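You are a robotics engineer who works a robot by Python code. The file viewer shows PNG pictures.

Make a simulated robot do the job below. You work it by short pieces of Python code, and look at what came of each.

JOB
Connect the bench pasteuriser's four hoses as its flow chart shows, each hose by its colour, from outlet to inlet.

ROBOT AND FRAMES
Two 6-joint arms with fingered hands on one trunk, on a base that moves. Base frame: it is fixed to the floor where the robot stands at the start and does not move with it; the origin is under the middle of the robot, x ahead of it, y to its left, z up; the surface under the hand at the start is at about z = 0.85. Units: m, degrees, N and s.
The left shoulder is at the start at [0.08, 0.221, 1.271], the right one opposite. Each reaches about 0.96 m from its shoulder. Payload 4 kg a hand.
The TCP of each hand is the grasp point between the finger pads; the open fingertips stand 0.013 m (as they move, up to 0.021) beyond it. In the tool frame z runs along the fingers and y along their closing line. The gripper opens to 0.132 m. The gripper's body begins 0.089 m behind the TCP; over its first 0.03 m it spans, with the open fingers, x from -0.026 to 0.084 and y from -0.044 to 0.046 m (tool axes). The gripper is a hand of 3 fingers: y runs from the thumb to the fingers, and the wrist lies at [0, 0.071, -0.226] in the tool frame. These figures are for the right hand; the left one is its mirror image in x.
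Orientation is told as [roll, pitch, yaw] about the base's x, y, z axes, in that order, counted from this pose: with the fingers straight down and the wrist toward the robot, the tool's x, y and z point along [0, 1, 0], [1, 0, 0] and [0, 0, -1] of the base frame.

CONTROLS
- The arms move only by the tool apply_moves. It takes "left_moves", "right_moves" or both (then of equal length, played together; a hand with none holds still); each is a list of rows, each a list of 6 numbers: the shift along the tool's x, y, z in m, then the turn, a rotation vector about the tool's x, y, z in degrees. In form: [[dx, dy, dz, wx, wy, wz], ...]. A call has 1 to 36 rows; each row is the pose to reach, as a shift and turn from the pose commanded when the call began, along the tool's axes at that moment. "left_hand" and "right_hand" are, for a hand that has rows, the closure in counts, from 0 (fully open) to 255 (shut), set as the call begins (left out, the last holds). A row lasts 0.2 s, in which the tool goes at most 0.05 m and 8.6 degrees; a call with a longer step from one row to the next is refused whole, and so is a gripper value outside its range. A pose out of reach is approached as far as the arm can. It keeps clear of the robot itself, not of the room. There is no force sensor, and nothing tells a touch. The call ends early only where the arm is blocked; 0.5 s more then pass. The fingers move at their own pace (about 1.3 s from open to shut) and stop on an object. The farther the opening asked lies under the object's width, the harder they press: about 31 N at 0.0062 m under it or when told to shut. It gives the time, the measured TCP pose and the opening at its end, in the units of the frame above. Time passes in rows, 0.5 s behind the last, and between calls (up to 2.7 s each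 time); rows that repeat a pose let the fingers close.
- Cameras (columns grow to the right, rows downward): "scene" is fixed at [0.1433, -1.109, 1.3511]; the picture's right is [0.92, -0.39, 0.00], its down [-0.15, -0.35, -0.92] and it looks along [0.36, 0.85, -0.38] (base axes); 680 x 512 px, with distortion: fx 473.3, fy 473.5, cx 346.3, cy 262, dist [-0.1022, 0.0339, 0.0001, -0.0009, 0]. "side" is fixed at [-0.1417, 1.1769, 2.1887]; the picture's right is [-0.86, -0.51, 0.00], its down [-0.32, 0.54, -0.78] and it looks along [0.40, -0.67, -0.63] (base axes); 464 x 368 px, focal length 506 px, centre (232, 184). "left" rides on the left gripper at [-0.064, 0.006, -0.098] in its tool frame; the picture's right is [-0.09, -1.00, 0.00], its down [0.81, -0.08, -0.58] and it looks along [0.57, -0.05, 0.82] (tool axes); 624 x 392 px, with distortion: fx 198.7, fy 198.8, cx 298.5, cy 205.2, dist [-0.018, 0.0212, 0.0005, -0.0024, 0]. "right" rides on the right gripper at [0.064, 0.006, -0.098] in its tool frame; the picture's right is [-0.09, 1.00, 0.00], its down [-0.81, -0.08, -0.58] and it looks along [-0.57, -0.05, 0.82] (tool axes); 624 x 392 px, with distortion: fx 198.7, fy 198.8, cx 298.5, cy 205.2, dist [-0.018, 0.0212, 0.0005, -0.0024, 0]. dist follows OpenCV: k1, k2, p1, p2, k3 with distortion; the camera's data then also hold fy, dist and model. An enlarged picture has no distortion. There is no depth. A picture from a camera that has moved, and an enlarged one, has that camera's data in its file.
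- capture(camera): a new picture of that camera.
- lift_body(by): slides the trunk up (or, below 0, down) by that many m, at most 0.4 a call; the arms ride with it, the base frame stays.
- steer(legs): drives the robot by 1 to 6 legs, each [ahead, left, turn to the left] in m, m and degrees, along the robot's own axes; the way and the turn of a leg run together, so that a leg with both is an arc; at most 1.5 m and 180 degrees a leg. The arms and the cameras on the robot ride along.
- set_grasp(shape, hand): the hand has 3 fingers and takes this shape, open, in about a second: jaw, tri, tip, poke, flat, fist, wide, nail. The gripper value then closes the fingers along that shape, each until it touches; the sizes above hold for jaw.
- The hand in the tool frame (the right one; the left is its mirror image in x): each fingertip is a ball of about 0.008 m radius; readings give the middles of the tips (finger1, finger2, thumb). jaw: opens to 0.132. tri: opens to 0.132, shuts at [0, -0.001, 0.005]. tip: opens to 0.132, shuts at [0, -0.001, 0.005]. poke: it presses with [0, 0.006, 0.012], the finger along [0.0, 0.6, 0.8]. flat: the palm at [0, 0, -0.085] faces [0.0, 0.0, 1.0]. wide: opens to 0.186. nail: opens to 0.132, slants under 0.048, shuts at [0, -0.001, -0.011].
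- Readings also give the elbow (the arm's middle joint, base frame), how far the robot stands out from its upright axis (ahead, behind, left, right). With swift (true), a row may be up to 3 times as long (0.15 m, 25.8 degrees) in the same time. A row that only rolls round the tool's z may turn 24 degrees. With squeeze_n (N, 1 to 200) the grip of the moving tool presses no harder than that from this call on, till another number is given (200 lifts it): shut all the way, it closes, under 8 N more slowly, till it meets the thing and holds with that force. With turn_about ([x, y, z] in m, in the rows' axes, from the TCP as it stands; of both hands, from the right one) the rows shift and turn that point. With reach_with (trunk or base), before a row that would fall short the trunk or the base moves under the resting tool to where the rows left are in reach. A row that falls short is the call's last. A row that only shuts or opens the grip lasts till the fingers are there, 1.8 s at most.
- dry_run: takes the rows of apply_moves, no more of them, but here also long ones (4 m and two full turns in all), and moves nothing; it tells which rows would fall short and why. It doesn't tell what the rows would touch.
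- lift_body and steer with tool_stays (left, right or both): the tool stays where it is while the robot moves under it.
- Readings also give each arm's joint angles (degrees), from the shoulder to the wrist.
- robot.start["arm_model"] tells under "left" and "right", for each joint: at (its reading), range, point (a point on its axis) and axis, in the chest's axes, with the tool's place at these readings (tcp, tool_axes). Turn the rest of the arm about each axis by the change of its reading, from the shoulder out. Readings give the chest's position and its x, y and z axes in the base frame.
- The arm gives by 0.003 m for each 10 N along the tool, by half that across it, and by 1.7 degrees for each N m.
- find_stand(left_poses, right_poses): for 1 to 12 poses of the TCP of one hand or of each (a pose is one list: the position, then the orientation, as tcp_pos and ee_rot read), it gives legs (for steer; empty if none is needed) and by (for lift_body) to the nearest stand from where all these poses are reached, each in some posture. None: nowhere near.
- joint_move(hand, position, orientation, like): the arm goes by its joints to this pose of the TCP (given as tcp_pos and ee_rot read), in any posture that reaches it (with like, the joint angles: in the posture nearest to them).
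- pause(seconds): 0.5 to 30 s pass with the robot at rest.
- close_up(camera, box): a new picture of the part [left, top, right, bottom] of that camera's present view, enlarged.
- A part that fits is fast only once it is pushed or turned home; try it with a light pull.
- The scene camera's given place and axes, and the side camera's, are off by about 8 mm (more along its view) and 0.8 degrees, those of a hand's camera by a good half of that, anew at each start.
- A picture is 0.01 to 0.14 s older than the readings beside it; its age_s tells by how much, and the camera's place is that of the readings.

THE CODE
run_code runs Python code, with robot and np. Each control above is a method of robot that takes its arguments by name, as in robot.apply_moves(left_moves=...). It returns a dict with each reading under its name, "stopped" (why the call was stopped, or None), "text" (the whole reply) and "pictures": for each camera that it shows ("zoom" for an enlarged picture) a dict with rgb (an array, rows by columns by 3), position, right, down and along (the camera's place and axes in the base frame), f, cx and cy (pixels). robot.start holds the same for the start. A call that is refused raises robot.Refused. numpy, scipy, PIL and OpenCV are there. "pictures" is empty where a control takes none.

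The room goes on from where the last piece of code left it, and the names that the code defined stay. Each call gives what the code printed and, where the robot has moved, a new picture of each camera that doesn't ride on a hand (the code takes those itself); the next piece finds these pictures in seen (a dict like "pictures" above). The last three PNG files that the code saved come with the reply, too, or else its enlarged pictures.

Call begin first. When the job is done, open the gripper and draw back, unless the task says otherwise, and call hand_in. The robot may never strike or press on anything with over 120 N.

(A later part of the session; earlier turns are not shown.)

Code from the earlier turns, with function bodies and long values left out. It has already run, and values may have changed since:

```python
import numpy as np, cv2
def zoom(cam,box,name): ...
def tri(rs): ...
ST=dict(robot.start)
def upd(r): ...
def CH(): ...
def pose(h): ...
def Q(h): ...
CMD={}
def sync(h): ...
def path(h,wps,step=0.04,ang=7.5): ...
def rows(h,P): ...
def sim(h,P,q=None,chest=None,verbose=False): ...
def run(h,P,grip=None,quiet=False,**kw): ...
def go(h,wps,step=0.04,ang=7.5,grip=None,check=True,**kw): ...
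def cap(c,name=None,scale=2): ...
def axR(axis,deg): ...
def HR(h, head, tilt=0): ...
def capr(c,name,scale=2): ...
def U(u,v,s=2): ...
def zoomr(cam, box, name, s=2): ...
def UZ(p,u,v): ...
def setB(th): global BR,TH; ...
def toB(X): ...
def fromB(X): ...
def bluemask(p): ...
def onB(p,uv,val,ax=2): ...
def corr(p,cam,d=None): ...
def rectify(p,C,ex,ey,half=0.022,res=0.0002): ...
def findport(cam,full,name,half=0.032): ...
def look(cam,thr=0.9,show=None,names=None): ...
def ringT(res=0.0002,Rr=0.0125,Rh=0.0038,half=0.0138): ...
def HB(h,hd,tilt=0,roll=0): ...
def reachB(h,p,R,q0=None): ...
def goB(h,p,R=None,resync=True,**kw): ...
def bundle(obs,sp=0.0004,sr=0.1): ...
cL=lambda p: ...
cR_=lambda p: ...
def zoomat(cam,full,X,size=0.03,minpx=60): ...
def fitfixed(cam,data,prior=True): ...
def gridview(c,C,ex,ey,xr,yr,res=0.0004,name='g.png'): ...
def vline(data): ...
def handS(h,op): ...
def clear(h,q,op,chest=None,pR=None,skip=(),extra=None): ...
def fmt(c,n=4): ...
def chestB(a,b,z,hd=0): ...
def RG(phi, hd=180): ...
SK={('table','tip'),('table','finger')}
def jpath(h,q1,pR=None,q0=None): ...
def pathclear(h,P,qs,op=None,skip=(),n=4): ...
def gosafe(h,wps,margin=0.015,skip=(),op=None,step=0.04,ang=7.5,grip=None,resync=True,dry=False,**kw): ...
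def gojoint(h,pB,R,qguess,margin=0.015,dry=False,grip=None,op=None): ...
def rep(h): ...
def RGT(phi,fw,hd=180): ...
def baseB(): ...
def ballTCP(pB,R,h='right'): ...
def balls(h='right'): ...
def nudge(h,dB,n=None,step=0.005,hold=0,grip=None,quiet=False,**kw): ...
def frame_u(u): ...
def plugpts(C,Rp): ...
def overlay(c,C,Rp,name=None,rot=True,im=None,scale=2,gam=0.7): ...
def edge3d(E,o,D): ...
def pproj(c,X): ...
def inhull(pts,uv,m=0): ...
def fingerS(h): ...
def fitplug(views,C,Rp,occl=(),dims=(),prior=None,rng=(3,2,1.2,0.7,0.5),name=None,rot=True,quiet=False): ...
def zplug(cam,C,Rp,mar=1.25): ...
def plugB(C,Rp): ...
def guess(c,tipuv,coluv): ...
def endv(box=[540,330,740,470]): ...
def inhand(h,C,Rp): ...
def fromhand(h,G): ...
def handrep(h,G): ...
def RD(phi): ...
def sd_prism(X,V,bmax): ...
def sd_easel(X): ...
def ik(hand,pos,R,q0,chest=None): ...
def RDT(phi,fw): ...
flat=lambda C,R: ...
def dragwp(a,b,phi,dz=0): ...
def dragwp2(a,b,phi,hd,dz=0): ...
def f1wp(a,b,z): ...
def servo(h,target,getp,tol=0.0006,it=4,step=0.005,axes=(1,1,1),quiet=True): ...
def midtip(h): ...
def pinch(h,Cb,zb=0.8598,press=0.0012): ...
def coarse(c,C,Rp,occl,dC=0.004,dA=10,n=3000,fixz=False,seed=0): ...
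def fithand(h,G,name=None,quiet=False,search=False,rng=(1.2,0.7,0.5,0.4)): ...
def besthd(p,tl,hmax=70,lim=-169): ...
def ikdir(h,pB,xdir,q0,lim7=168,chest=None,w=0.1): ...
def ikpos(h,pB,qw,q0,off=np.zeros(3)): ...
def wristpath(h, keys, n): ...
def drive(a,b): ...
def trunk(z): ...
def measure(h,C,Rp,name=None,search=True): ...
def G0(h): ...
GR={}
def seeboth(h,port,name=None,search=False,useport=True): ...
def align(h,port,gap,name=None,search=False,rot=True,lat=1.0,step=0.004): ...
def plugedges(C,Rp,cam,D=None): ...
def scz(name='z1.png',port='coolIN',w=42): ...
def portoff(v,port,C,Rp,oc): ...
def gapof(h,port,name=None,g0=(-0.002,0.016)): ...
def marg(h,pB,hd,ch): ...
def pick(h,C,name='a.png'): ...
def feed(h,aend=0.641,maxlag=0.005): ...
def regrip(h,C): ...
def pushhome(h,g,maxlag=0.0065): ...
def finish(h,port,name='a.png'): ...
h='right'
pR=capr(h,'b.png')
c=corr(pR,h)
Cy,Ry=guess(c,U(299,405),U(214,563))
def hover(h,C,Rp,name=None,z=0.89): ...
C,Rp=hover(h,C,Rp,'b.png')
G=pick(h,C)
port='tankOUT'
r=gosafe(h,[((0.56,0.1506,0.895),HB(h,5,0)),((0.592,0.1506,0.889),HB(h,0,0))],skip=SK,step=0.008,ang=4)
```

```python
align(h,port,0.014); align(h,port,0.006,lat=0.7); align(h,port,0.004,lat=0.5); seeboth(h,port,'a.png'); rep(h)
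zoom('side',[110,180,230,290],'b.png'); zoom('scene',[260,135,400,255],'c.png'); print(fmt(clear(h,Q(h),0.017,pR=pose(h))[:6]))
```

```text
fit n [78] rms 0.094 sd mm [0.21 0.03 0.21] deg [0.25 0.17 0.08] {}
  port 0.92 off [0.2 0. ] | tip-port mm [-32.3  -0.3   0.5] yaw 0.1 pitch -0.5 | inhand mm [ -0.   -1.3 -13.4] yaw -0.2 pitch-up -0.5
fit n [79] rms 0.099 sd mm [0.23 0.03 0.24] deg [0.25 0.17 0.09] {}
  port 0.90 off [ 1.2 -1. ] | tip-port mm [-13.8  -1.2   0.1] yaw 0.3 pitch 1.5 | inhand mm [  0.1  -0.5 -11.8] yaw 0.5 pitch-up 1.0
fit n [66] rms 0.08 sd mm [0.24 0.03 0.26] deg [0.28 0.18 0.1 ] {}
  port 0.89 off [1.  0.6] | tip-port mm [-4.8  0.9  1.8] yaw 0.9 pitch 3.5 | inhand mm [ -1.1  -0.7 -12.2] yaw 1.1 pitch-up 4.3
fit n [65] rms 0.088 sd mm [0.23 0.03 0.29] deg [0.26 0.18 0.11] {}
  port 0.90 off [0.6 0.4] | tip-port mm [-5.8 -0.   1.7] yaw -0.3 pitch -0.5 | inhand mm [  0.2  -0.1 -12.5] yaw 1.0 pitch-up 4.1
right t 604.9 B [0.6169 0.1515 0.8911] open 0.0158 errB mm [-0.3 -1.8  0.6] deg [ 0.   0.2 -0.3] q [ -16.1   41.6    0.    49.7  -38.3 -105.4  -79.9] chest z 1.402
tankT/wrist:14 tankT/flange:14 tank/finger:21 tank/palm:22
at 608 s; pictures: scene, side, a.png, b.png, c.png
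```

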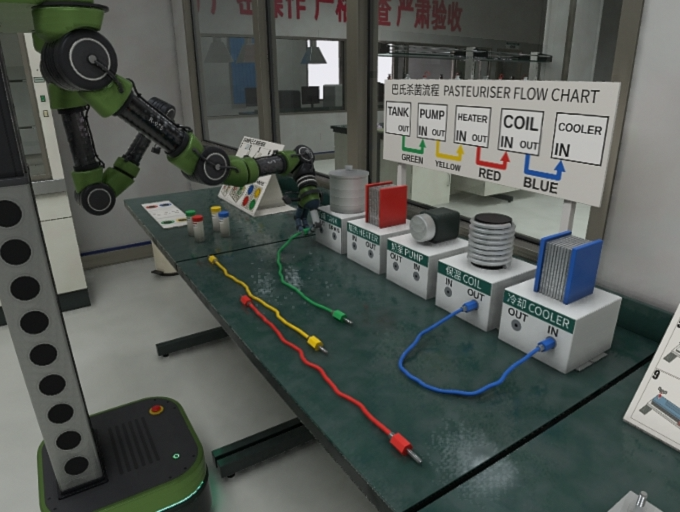

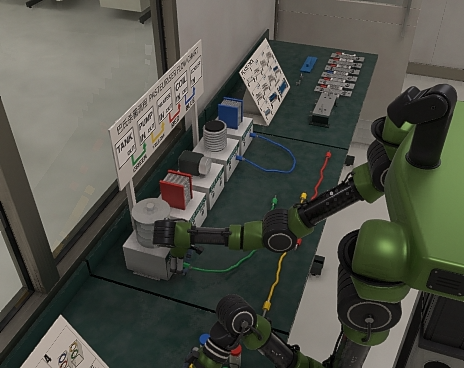

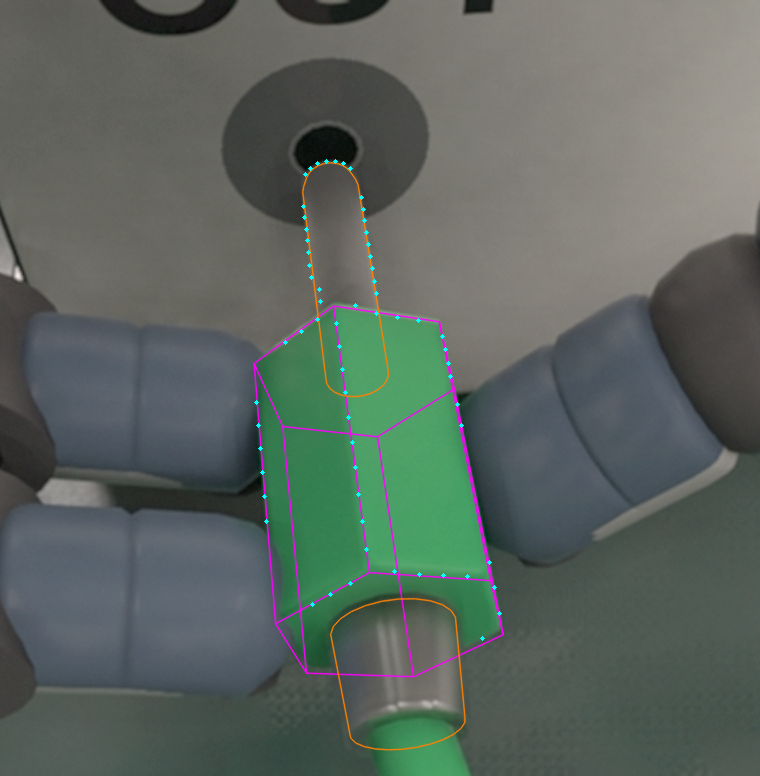

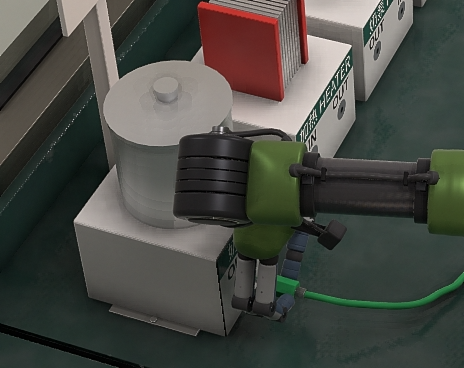

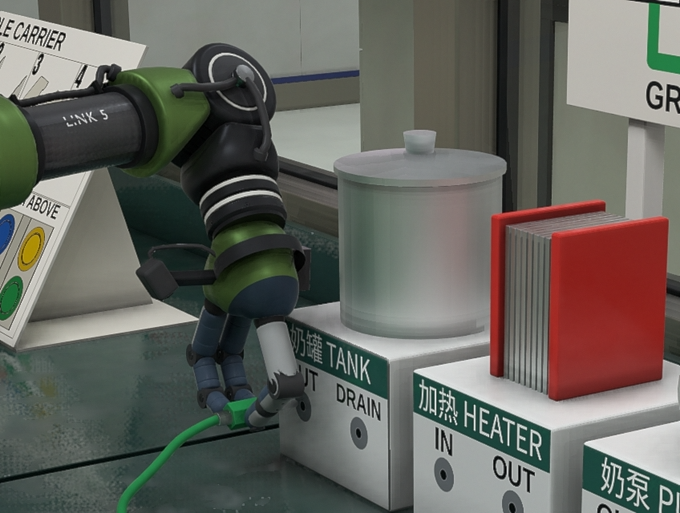

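```python
nudge(h,(0.003,0,-0.0008),step=0.0015); seeboth(h,port,'b.png')
feed(h,0.630); seeboth(h,port,'a.png');
```

```text
right t 611.3 B [0.6211 0.1529 0.8898] open 0.0156 errB mm [ 1.  -0.4  0.1] deg [-0.1  0.1 -0.4] q [ -16.    42.6    0.    47.7  -38.2 -104.7  -79.3] chest z 1.402
fit n [75] rms 0.096 sd mm [0.15 0.03 0.2 ] deg [0.32 0.17 0.12] {}
  port 0.87 off [ 0.  -0.2] | tip-port mm [-1.7  0.5  2.6] yaw 0.3 pitch 2.9 | inhand mm [  0.1  -2.  -11.5] yaw 1.7 pitch-up 7.4
right t 615.0 B [0.6243 0.1529 0.8898] open 0.0156 errB mm [ 1.2 -0.4  0.1] deg [-0.1  0.2 -0.4] q [ -16.    43.3    0.    46.4  -38.1 -104.2  -79. ] chest z 1.402
right t 616.0 B [0.6256 0.1522 0.8894] open 0.0154 errB mm [-0.5 -1.1 -0.3] deg [ 0.   0.2 -0.4] q [ -15.9   43.9    0.    45.2  -38.  -103.7  -78.7] chest z 1.402
right t 617.2 B [0.6298 0.1532 0.8885] open 0.0154 errB mm [ 0.6 -0.1 -1.2] deg [ 0.   0.2 -0.4] q [ -15.8   45.     0.    43.3  -37.9 -103.   -78.2] chest z 1.402
right t 617.7 B [0.6296 0.1527 0.889 ] open 0.0153 errB mm [-1.  -0.6 -0.7] deg [ 0.   0.2 -0.4] q [ -15.8   45.1    0.    42.9  -37.9 -102.8  -78.2] chest z 1.402
right t 619.2 B [0.6311 0.1527 0.8898] open 0.0154 errB mm [-1.1 -0.6  0.1] deg [ 0.   0.2 -0.4] q [ -15.7   45.6    0.    42.2  -37.9 -102.5  -78. ] chest z 1.402
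fit n [56] rms 0.1 sd mm [0.21 0.03 0.25] deg [0.34 0.36 0.26] {}
  port 0.88 off [1.6 0.8] | tip-port mm [8.8 0.  4.5] yaw -0.1 pitch 6.1 | inhand mm [ -0.5  -0.4 -12. ] yaw 1.3 pitch-up 10.7
at 619 s; pictures: scene, side, b.png, a.png
```

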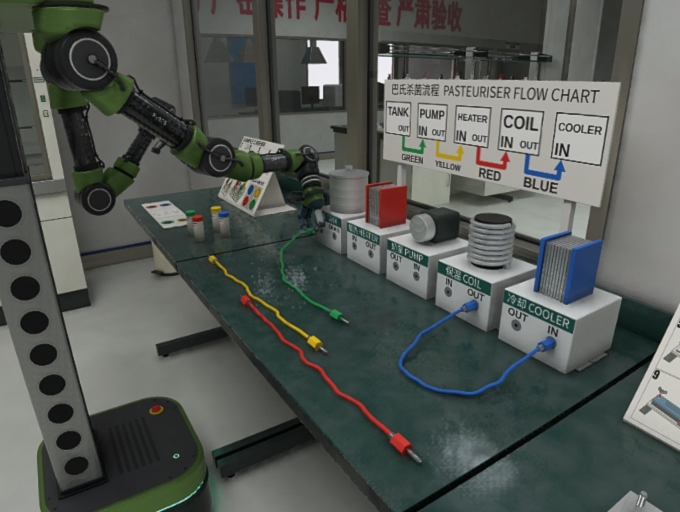

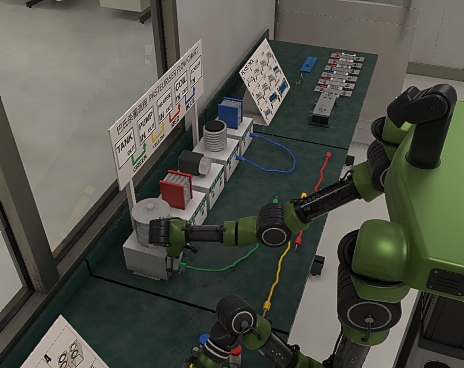

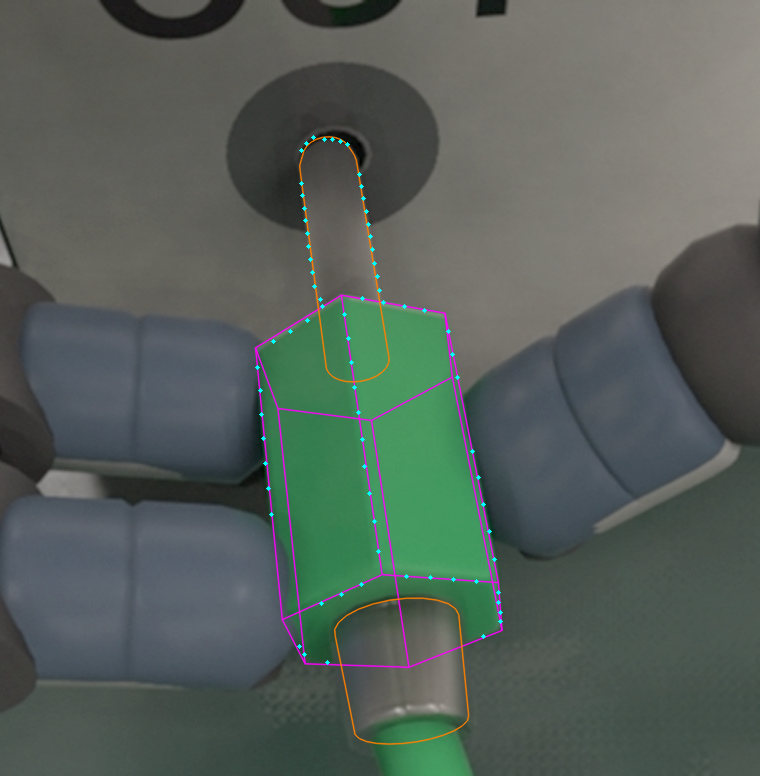

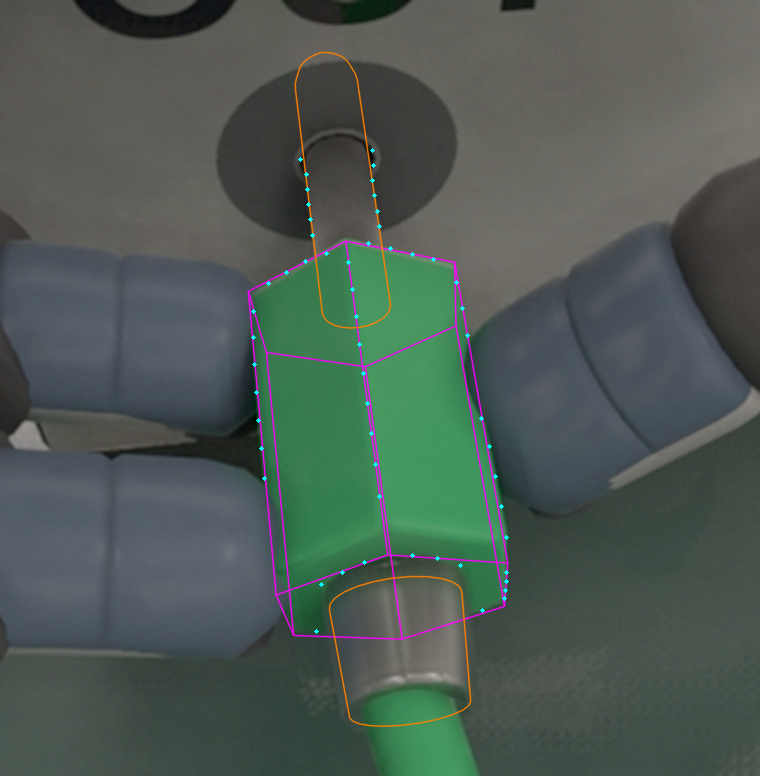

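```python
def tiltabout(h,deg,dB=(0,0,0)):
    p,R=CMD[h]; m=fromB(midtip(h))+(p-pose(h)[0]); n=max(1,int(np.ceil(abs(deg)/1.5))); P=[]
    for k in range(1,n+1):
        dR=axR(BR[:,1],-deg*k/n); P.append((m+dR@(p-m)+fromB(dB)*k/n,dR@R))
    return run(h,P)
def tiltof(h): z=toB(pose(h)[1][:,2]); return np.degrees(np.arcsin(z[0]))
print(tiltof(h)); feed(h,0.633); tiltabout(h,7,(0.002,0,0)); print(tiltof(h),midtip(h))
g,C,Rp=gapof(h,port,'a.png',g0=(0.008,0.026))
```

```text
-4.6010671124412985
right t 620.2 B [0.6343 0.1531 0.8891] open 0.0153 errB mm [-0.9 -0.2 -0.6] deg [-0.1  0.2 -0.4] q [ -15.7   46.5    0.    40.4  -37.8 -101.8  -77.6] chest z 1.402
right t 621.6 B [0.6374 0.1513 0.8882] open 0.0153 errB mm [-1.4 -2.  -1.5] deg [-0.2  0.4 -0.4] q [ -16.3   40.3    0.    51.8  -39.5 -101.2  -76.2] chest z 1.402
2.194456539168396 [0.6366 0.1504 0.901 ]
  tankOUT: gap 16.0 mm roll 24 score 1.58 | ring 0.93 off [ 0.2 -1.2]
at 622 s; pictures: scene, side, a.png
```

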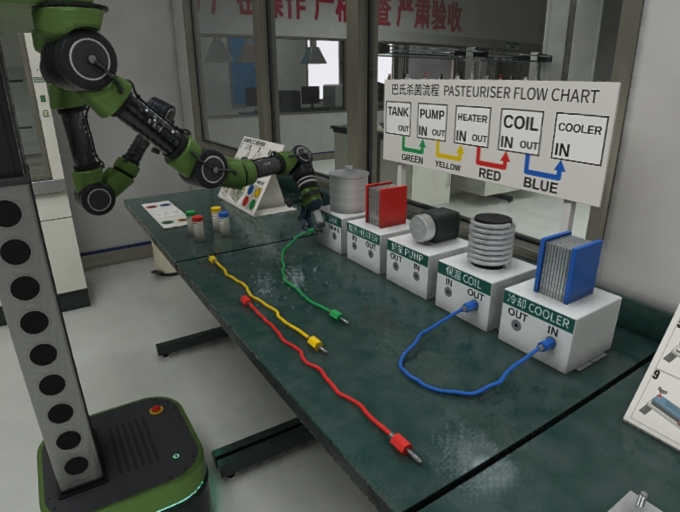

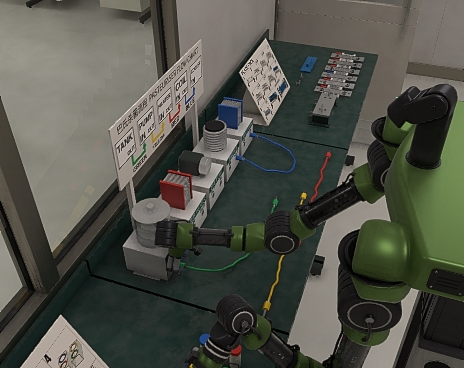

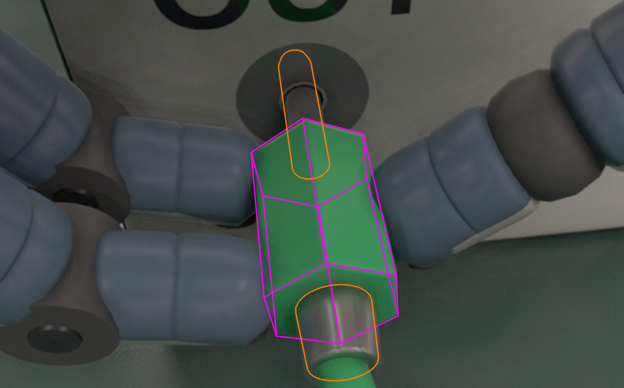

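```python
feed(h,0.642); zoom('scene',[260,135,400,255],'c.png')
nudge(h,(0,0,0),grip=196,hold=2); nudge(h,(-0.009,0,0),step=0.004)
g,C,Rp=gapof(h,port,'a.png',g0=(0.002,0.024)); print(toB(C))
```

```text
right t 622.6 B [0.6418 0.1517 0.8903] open 0.0153 errB mm [ 0.  -1.6  0.6] deg [-0.2  0.4 -0.4] q [ -16.2   41.     0.    50.5  -39.4 -100.7  -75.9] chest z 1.402
right t 623.1 B [0.6425 0.1518 0.8895] open 0.0153 errB mm [-0.6 -1.5 -0.2] deg [-0.2  0.3 -0.4] q [ -16.2   41.3    0.    50.1  -39.4 -100.5  -75.8] chest z 1.402
right t 624.6 B [0.6436 0.1521 0.891 ] open 0.0302 errB mm [ 0.4 -1.3  1.3] deg [-0.1  0.2 -0.5] q [ -16.2   41.5    0.    50.   -39.4 -100.5  -75.8] chest z 1.402
right t 625.7 B [0.6341 0.1526 0.8897] open 0.0303 errB mm [-0.  -0.7  0. ] deg [-0.1  0.1 -0.3] q [ -16.4   39.5    0.    53.5  -39.6 -101.7  -76.5] chest z 1.402
  tankOUT: gap 13.3 mm roll 24 score 1.75 | ring 0.94 off [ 0.4 -0.4]
[0.6392 0.1507 0.9007]
at 626 s; pictures: scene, side, c.png, a.png
```

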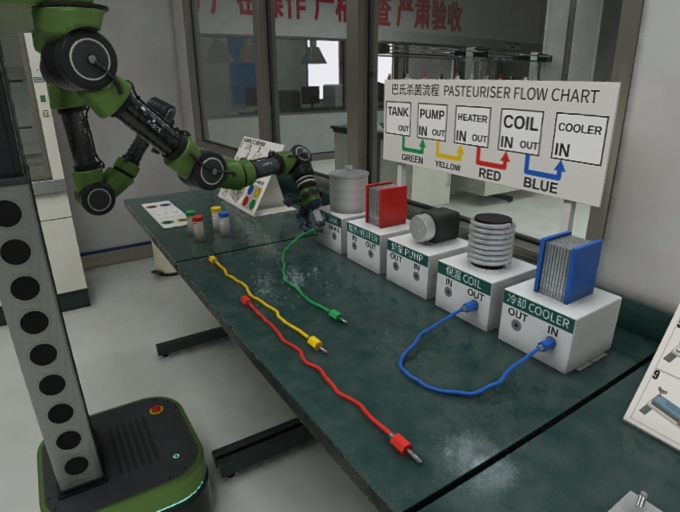

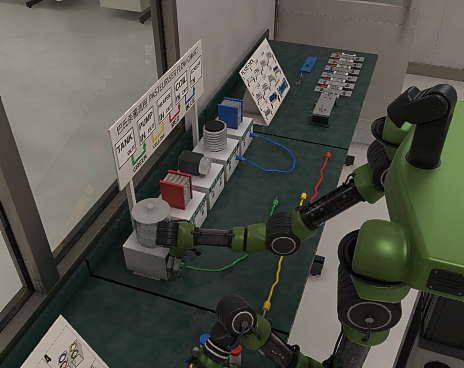

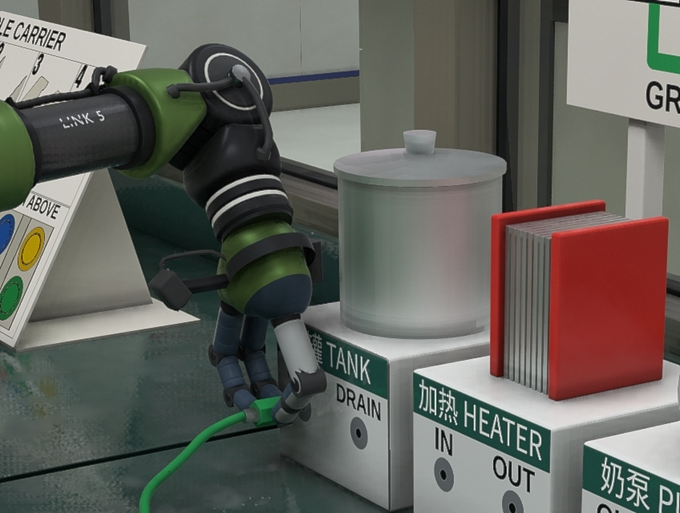

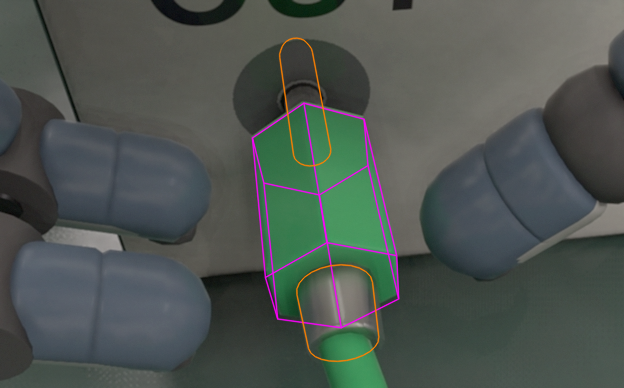

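```python
regrip(h,C); pushhome(h,g); g,C,Rp=gapof(h,port,'a.png'); zoom('scene',[260,135,400,255],'c.png');
```

```text
regrip [0.9 0.5 0.9] 0.0129 [[0.6171 0.1612 0.8999]
 [0.6417 0.1656 0.8995]
 [0.6281 0.1354 0.9027]]
  a 0.6295 left 13.1 lag 2.4 open 0.0129 [ 0.1 -0.4]
  a 0.6313 left 11.3 lag 3.1 open 0.0129 [-0.  -0.7]
  a 0.6341 left 8.5 lag 2.8 open 0.0129 [1.4 1. ]
  a 0.6375 left 5.1 lag 1.8 open 0.0129 [ 2.  -0.3]
  a 0.6396 left 3.0 lag 2.2 open 0.0129 [1.1 1.3]
  a 0.6418 left 0.8 lag 1.6 open 0.0129 [1.3 0.4]
  a 0.6420 left 0.6 lag 2.9 open 0.0129 [0.3 0.6]
  a 0.6426 left -0.0 lag 3.7 open 0.0129 [ 0.9 -0.5]
  a 0.6429 left -0.3 lag 5.0 open 0.0129 [ 0.8 -0.4]
  a 0.6443 left -1.7 lag 5.0 open 0.0129 [ 0.8 -0.7]
  a 0.6444 left -1.8 lag 6.4 open 0.0129 [ 0.8 -0.7]
  a 0.6447 left -2.1 lag 7.6 open 0.0134 [ 0.8 -0.8]
  tankOUT: gap -0.5 mm roll 18 score 1.57 | ring 0.93 off [ 0.8 -0.2]
at 637 s; pictures: scene, side, a.png, c.png
```

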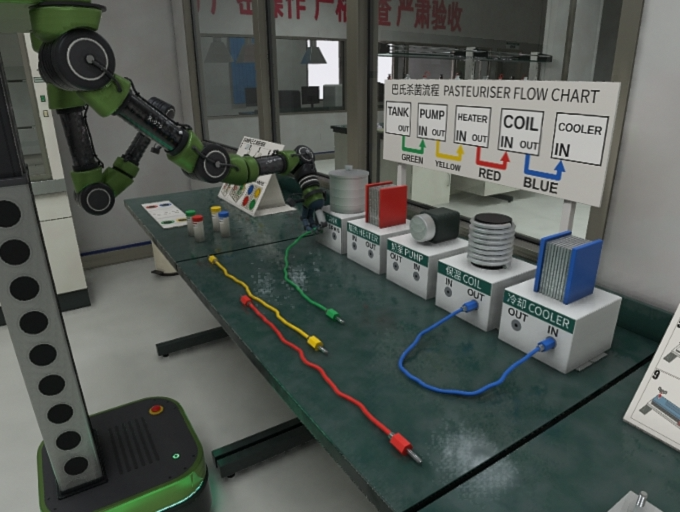

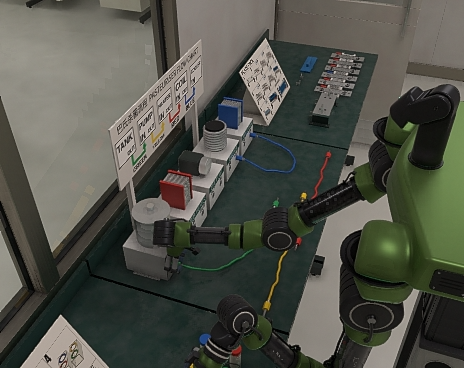

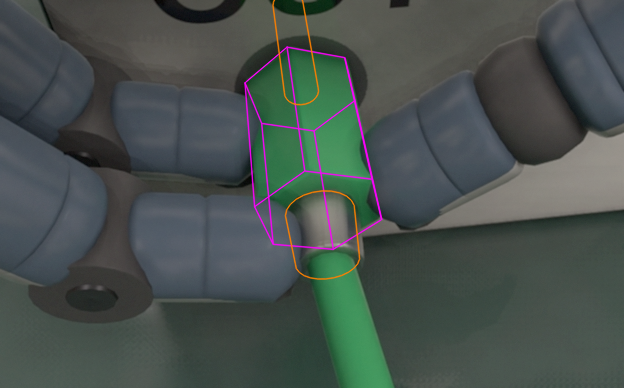

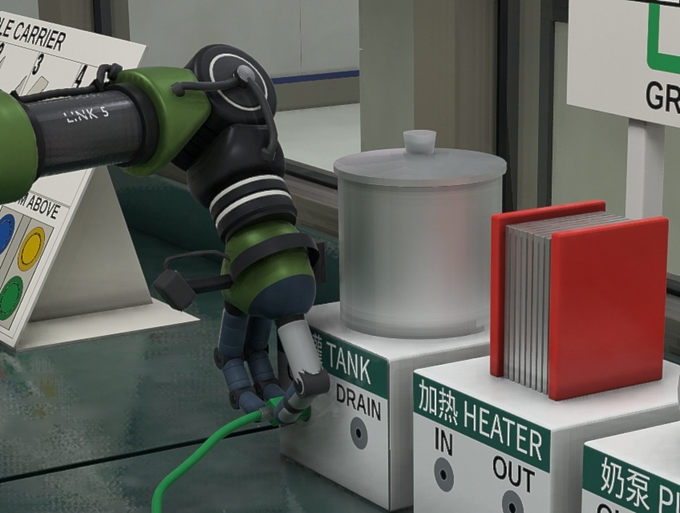

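```python
finish(h,port)
r=gosafe(h,[((0.615,0.152,0.94),None),((0.50,0.10,0.99),HB(h,10,8))],skip=SK,margin=0.004); assert r and not r['stopped']
scz('b.png',port,30); capr(h,'c.png');
```

```text
right t 638.0 B [0.6439 0.1518 0.8887] open 0.0132 errB mm [ 1.2  1.  -0.3] deg [0. 0. 0.] q [ -16.1   41.3    0.    50.1  -39.4 -100.3  -75.8] chest z 1.4022
  tankOUT: gap -0.7 mm roll 21 score 1.55 | ring 0.91 off [ 0.8 -0.4]
right t 639.2 B [0.6444 0.1517 0.8885] open 0.0132 errB mm [-5.3  0.9 -0.5] deg [ 0.   0.2 -0. ] q [-16.   42.4   0.   47.8 -39.3 -99.6 -75.2] chest z 1.4031
right t 643.0 B [0.625  0.1508 0.8902] open 0.0383 errB mm [-0.8 -0.   1.2] deg [-0.  -0.2  0.1] q [ -16.5   37.5    0.    57.   -39.8 -103.   -77.4] chest z 1.4026
  tankOUT: gap 2.0 mm roll 15 score 0.99 | ring 0.65 off [0. 0.]
plan right 6 rows ik 0.0 jump 13 end [ -15.   15.    0.  110.  -45. -113. -105.] tank/finger:24 tank/tip:25 tankT/flange:34 tankT/palm:36
right t 644.7 B [0.5019 0.0988 0.9902] open 0.0383 errB mm [ 1.9 -1.2  0.2] deg [-0.2 -0.2  0.1] q [ -15.    14.5    0.   110.4  -45.1 -112.9 -104.9] chest z 1.4019
at 645 s; pictures: scene, side, a.png, b.png, c.png
```

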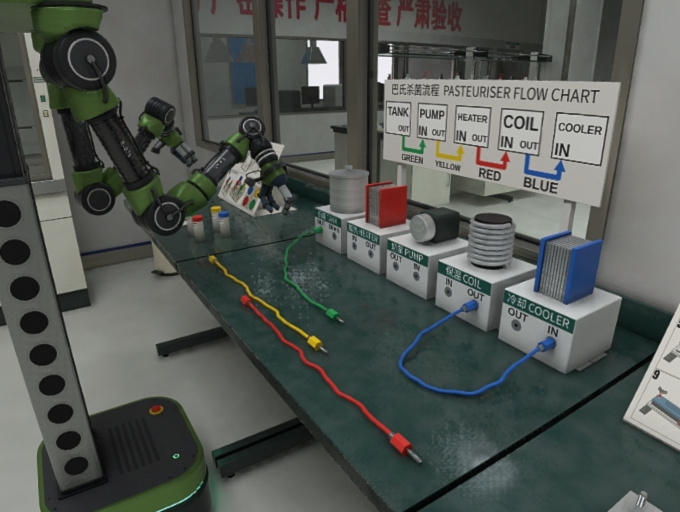

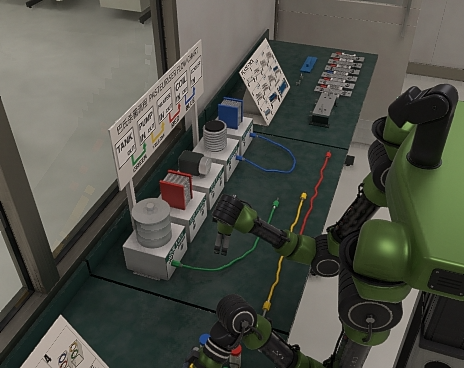

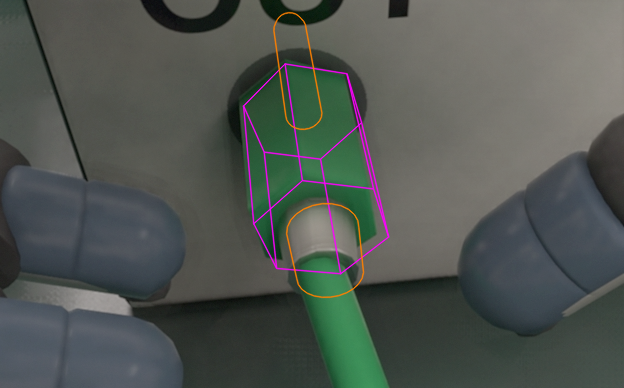

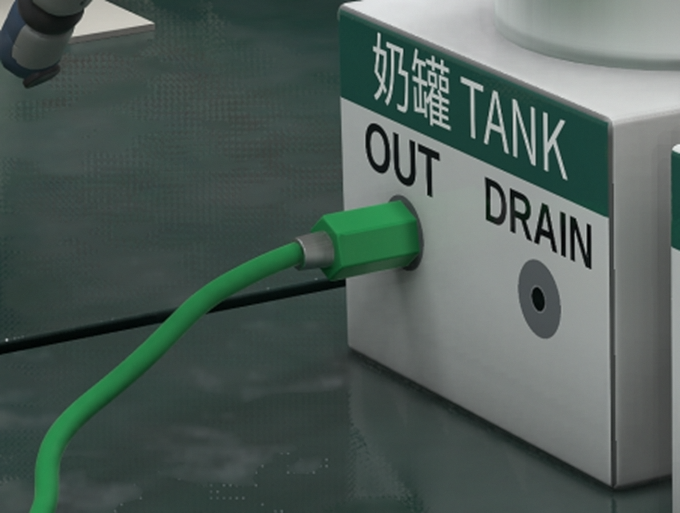

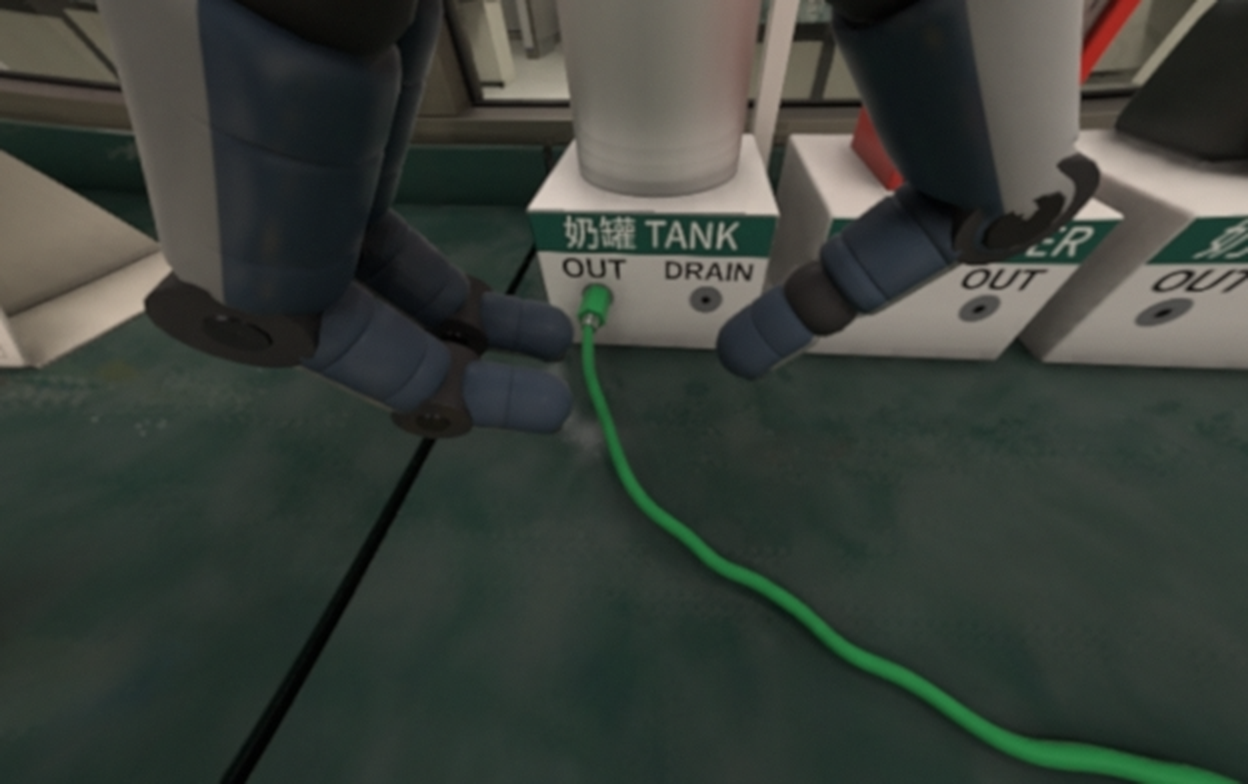

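```python
v=zoom('scene',[290,285,380,365],'a.png'); v=corr(v,'scene'); print(v['rgb'].shape)
```

```text
(513, 680, 3)
at 645 s; pictures: a.png
```

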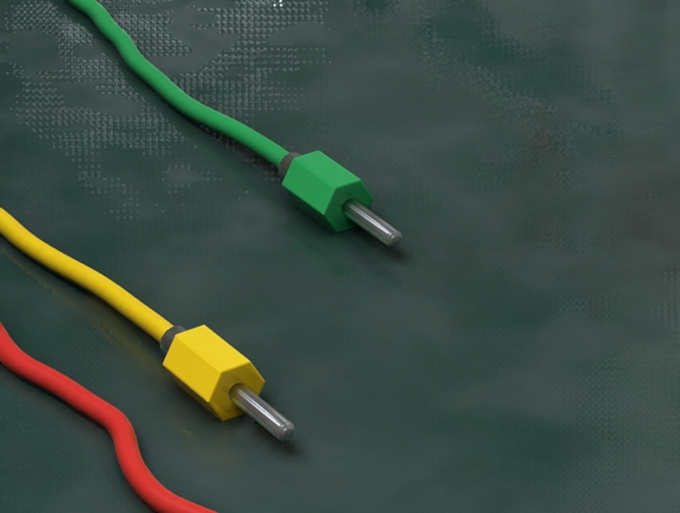

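```python
Cg,Rg=guess(v,(397,240),(288,163)); print(plugB(Cg,Rg))
Cyr,Ryr=guess(v,(289,433),(170,338)); print(plugB(Cyr,Ryr))
for st in [(0.032,-0.42),(0.08,-0.42),(0.08,-0.35),(0.032,-0.33)]:
    print(st,[(z,int(marg('left',(toB(Cg)[0],toB(Cg)[1],0.85),-88,chestB(*st,z))[0]),int(marg('left',(0.645,-0.3087,0.889),0,chestB(*st,z))[0]),int(marg('left',(0.337,-0.388,0.85),-90,chestB(*st,z))[0]),int(marg('left',(0.645,-0.2288,0.889),0,chestB(*st,z))[0])) for z in(1.5,1.55)])
```

```text
C [ 0.4309 -0.3029  0.859 ] head -88.8 pitch 0.0 roll 0.0
C [ 0.337  -0.3878  0.859 ] head -87.7 pitch 0.0 roll 0.0
(0.032, -0.42) [(1.5, 24, 19, 40, 22), (1.55, 28, 6, 47, 18)]
(0.08, -0.42) [(1.5, 31, 13, 37, 17), (1.55, 35, 21, 43, 25)]
(0.08, -0.35) [(1.5, 42, 12, 38, 14), (1.55, 50, 16, 38, 22)]
(0.032, -0.33) [(1.5, 41, 6, 44, 19), (1.55, 46, -99, 45, 3)]
at 645 s; pictures: none, as the robot has not moved
```

```python
trunk(1.55)
r=gosafe('right',[((0.36,-0.06,1.12),HB('right',0,15))]); assert r and not r['stopped']
drive(-0.045,-0.40); drive(0.08,-0.40); rep('left'); rep('right')
```

```text
trunk None 1.5478
plan right 6 rows ik 0.0 jump 6 end [   9.  -11.    0.  136.  -38. -101. -109.] tankT/tip:187 tankT/finger:189 heaterT/finger:226 tankT/palm:227
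right t 649.0 B [ 0.3607 -0.0574  1.1222] open 0.0383 errB mm [0.7 2.6 2.2] deg [0.2 0.1 0.1] q [   8.2  -11.1    0.   136.7  -38.1 -101.4 -108.8] chest z 1.5466
drive None (array([-0.0427, -0.3985]), 0.3000000000000007)
drive None (array([ 0.0789, -0.3946]), 0.09999999999999964)
left t 655.3 B [ 0.5199 -0.044   1.219 ] open 0.037 errB mm [0. 0. 0.] deg [0. 0. 0.] q [   9.8   -2.5    0.   144.2  -41.9 -106.4 -104.5] chest z 1.5472
right t 655.3 B [ 0.4823 -0.7276  1.1222] open 0.0383 errB mm [0. 0. 0.] deg [0. 0. 0.] q [   8.2  -11.1    0.   136.7  -38.3 -101.4 -108.8] chest z 1.5472
at 655 s; pictures: scene, side
```

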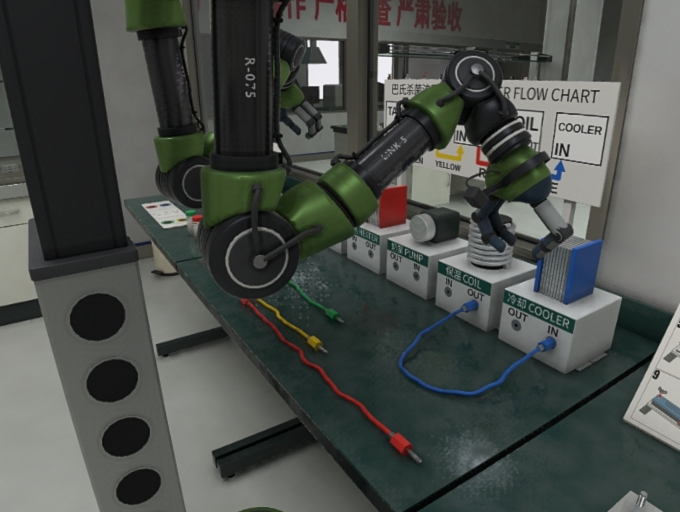

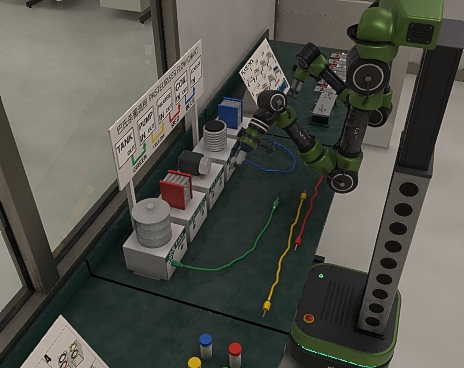

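```python
h='left'
r=gosafe(h,[((0.49,-0.2,1.03),HB(h,-45,8)),((0.431,-0.303,0.915),HB(h,-88.8,2))],skip=SK,grip=187); assert r and not r['stopped']
C,Rp=measure(h,Cg,Rg); C,Rp=hover(h,C,Rp,'a.png'); pL=capr(h,'b.png')
```

```text
plan left 14 rows ik 0.0 jump 5 end [ -31.  -22.    0.  111.  -23.  -55. -140.] table/palm:148 pumpT/finger:150 table/cam:151 pump/finger:152
left t 658.7 B [ 0.4308 -0.3003  0.9165] open 0.037 errB mm [-0.2  2.7  1.5] deg [ 0.2  0.  -0.3] q [ -30.7  -22.9    0.   111.6  -22.8  -54.7 -140.3] chest z 1.5479
fit n [100] rms 0.088 sd mm [0.04 0.08 0.17] deg [0.27 0.17 0.06] {}
C [ 0.4299 -0.3033  0.8596] head -89.2 pitch 1.3 roll -0.5
plan left 1 rows ik 0.0 jump 5 end [ -31.  -22.    0.  106.  -24.  -51. -138.] table/palm:123 table/cam:126 table/flange:163 pump/finger:175
left t 659.4 B [ 0.4314 -0.3049  0.8897] open 0.037 errB mm [ 1.5 -1.7 -0.3] deg [0.1 0.1 0.2] q [ -31.4  -22.     0.   106.5  -24.4  -51.1 -137.3] chest z 1.5479
fit n [99] rms 0.095 sd mm [0.04 0.1  0.17] deg [0.27 0.16 0.06] {}
C [ 0.4312 -0.3027  0.8593] head -89.1 pitch 0.9 roll -0.2
at 659 s; pictures: scene, side, a.png, b.png
```

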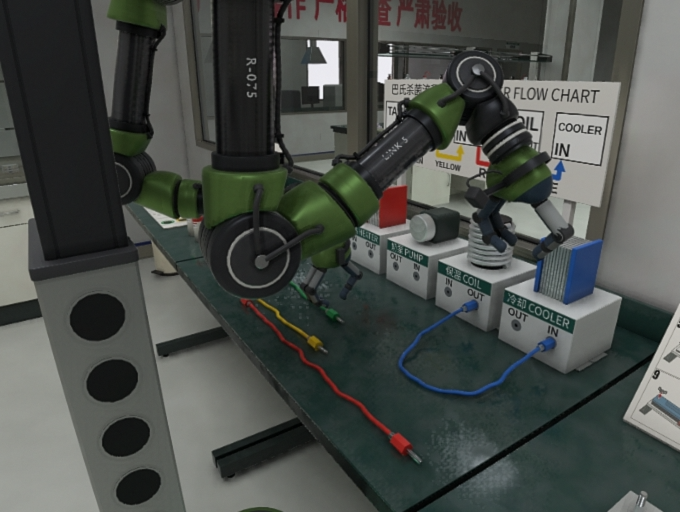

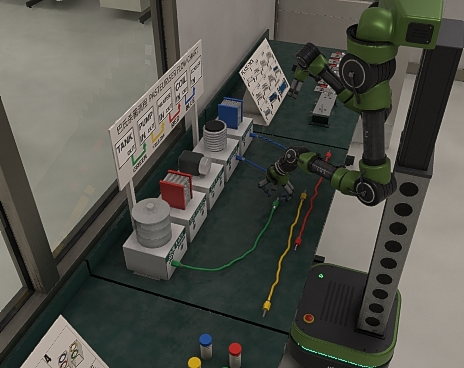

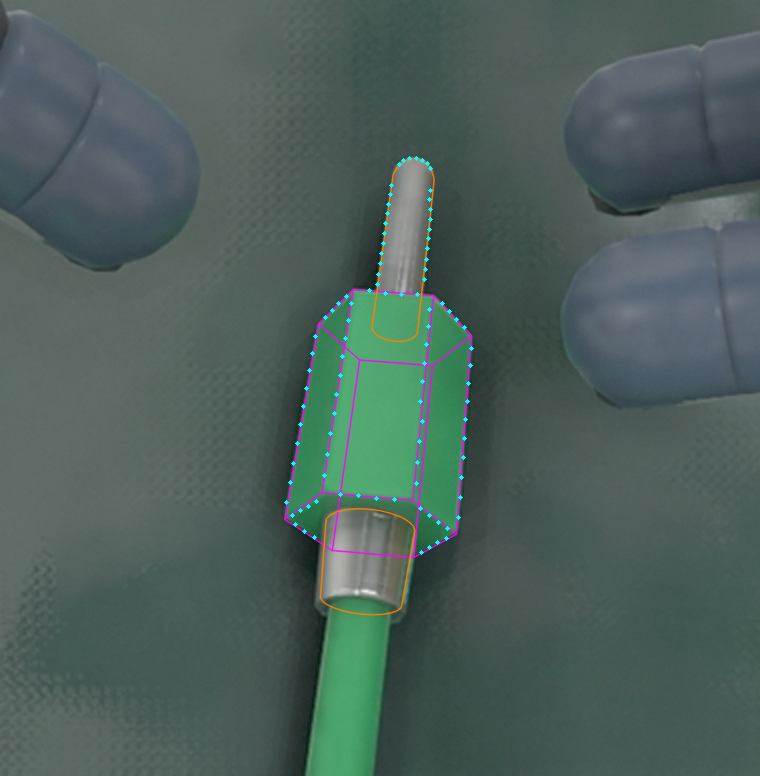

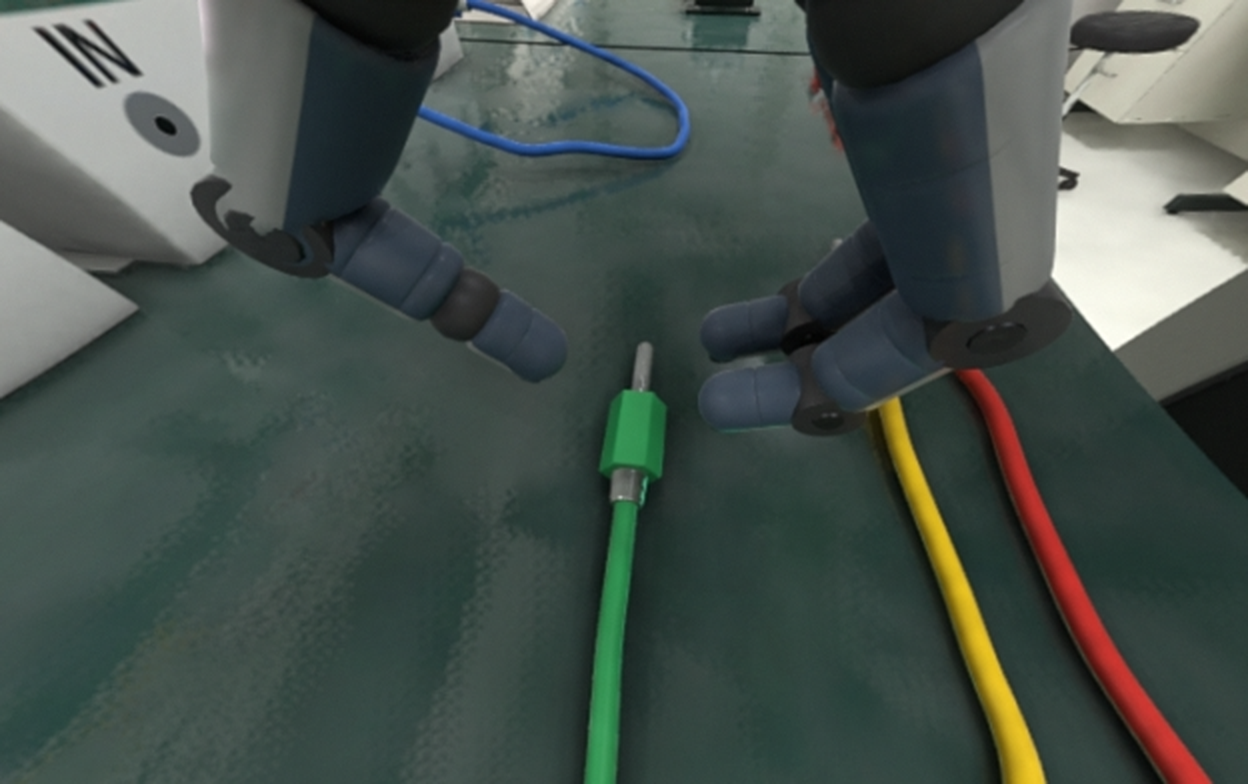

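```python
G=pick(h,C); port='pumpIN'
r=gosafe(h,[((0.46,-0.295,0.885),HB(h,-72,0)),((0.54,-0.29,0.892),HB(h,-35,0))],skip=SK,step=0.008,ang=4); assert r and not r['stopped']
G=fithand(h,G,'b.png',search=True); capr(h,'c.png');
```

```text
down [0.8588 0.86   0.8593] [0.0016 0.0013 0.    ]
shut 0.0193 [0.8572 0.8576 0.8594]
left t 667.3 B [ 0.4311 -0.3029  0.8667] open 0.0175 errB mm [-1.9 -2.3 -0.4] deg [-0.4  0.1  0. ] q [ -30.5  -21.3    0.   102.3  -24.8  -47.4 -136.4] chest z 1.5479
fit n [79] rms 0.088 sd mm [0.06 0.16 0.19] deg [0.26 0.15 0.07] {}
C [ 0.4322 -0.3024  0.8787] head -88.7 pitch 1.9 roll -2.4 inhand mm [  0.1  -1.1 -12. ] yaw -0.3 pitch-up -0.4
plan left 16 rows ik 0.0 jump 3 end [-27.   0.   0.  87. -40. -82. -95.] pump/finger:88 pumpT/palm:91 pump/palm:92 pumpT/finger:98
left t 671.1 B [ 0.5408 -0.2891  0.8929] open 0.0175 errB mm [0.8 0.9 0.9] deg [ 0.2 -0.3 -0.1] q [-26.9  -0.1   0.   87.6 -40.2 -82.6 -94.6] chest z 1.5468
fit n [79] rms 0.086 sd mm [0.19 0.06 0.22] deg [0.25 0.16 0.07] {}
C [ 0.5416 -0.2908  0.9059] head -35.0 pitch -0.7 roll -2.5 inhand mm [  1.7   0.9 -13. ] yaw -0.1 pitch-up -0.8
at 671 s; pictures: scene, side, a.png, b.png, c.png
```

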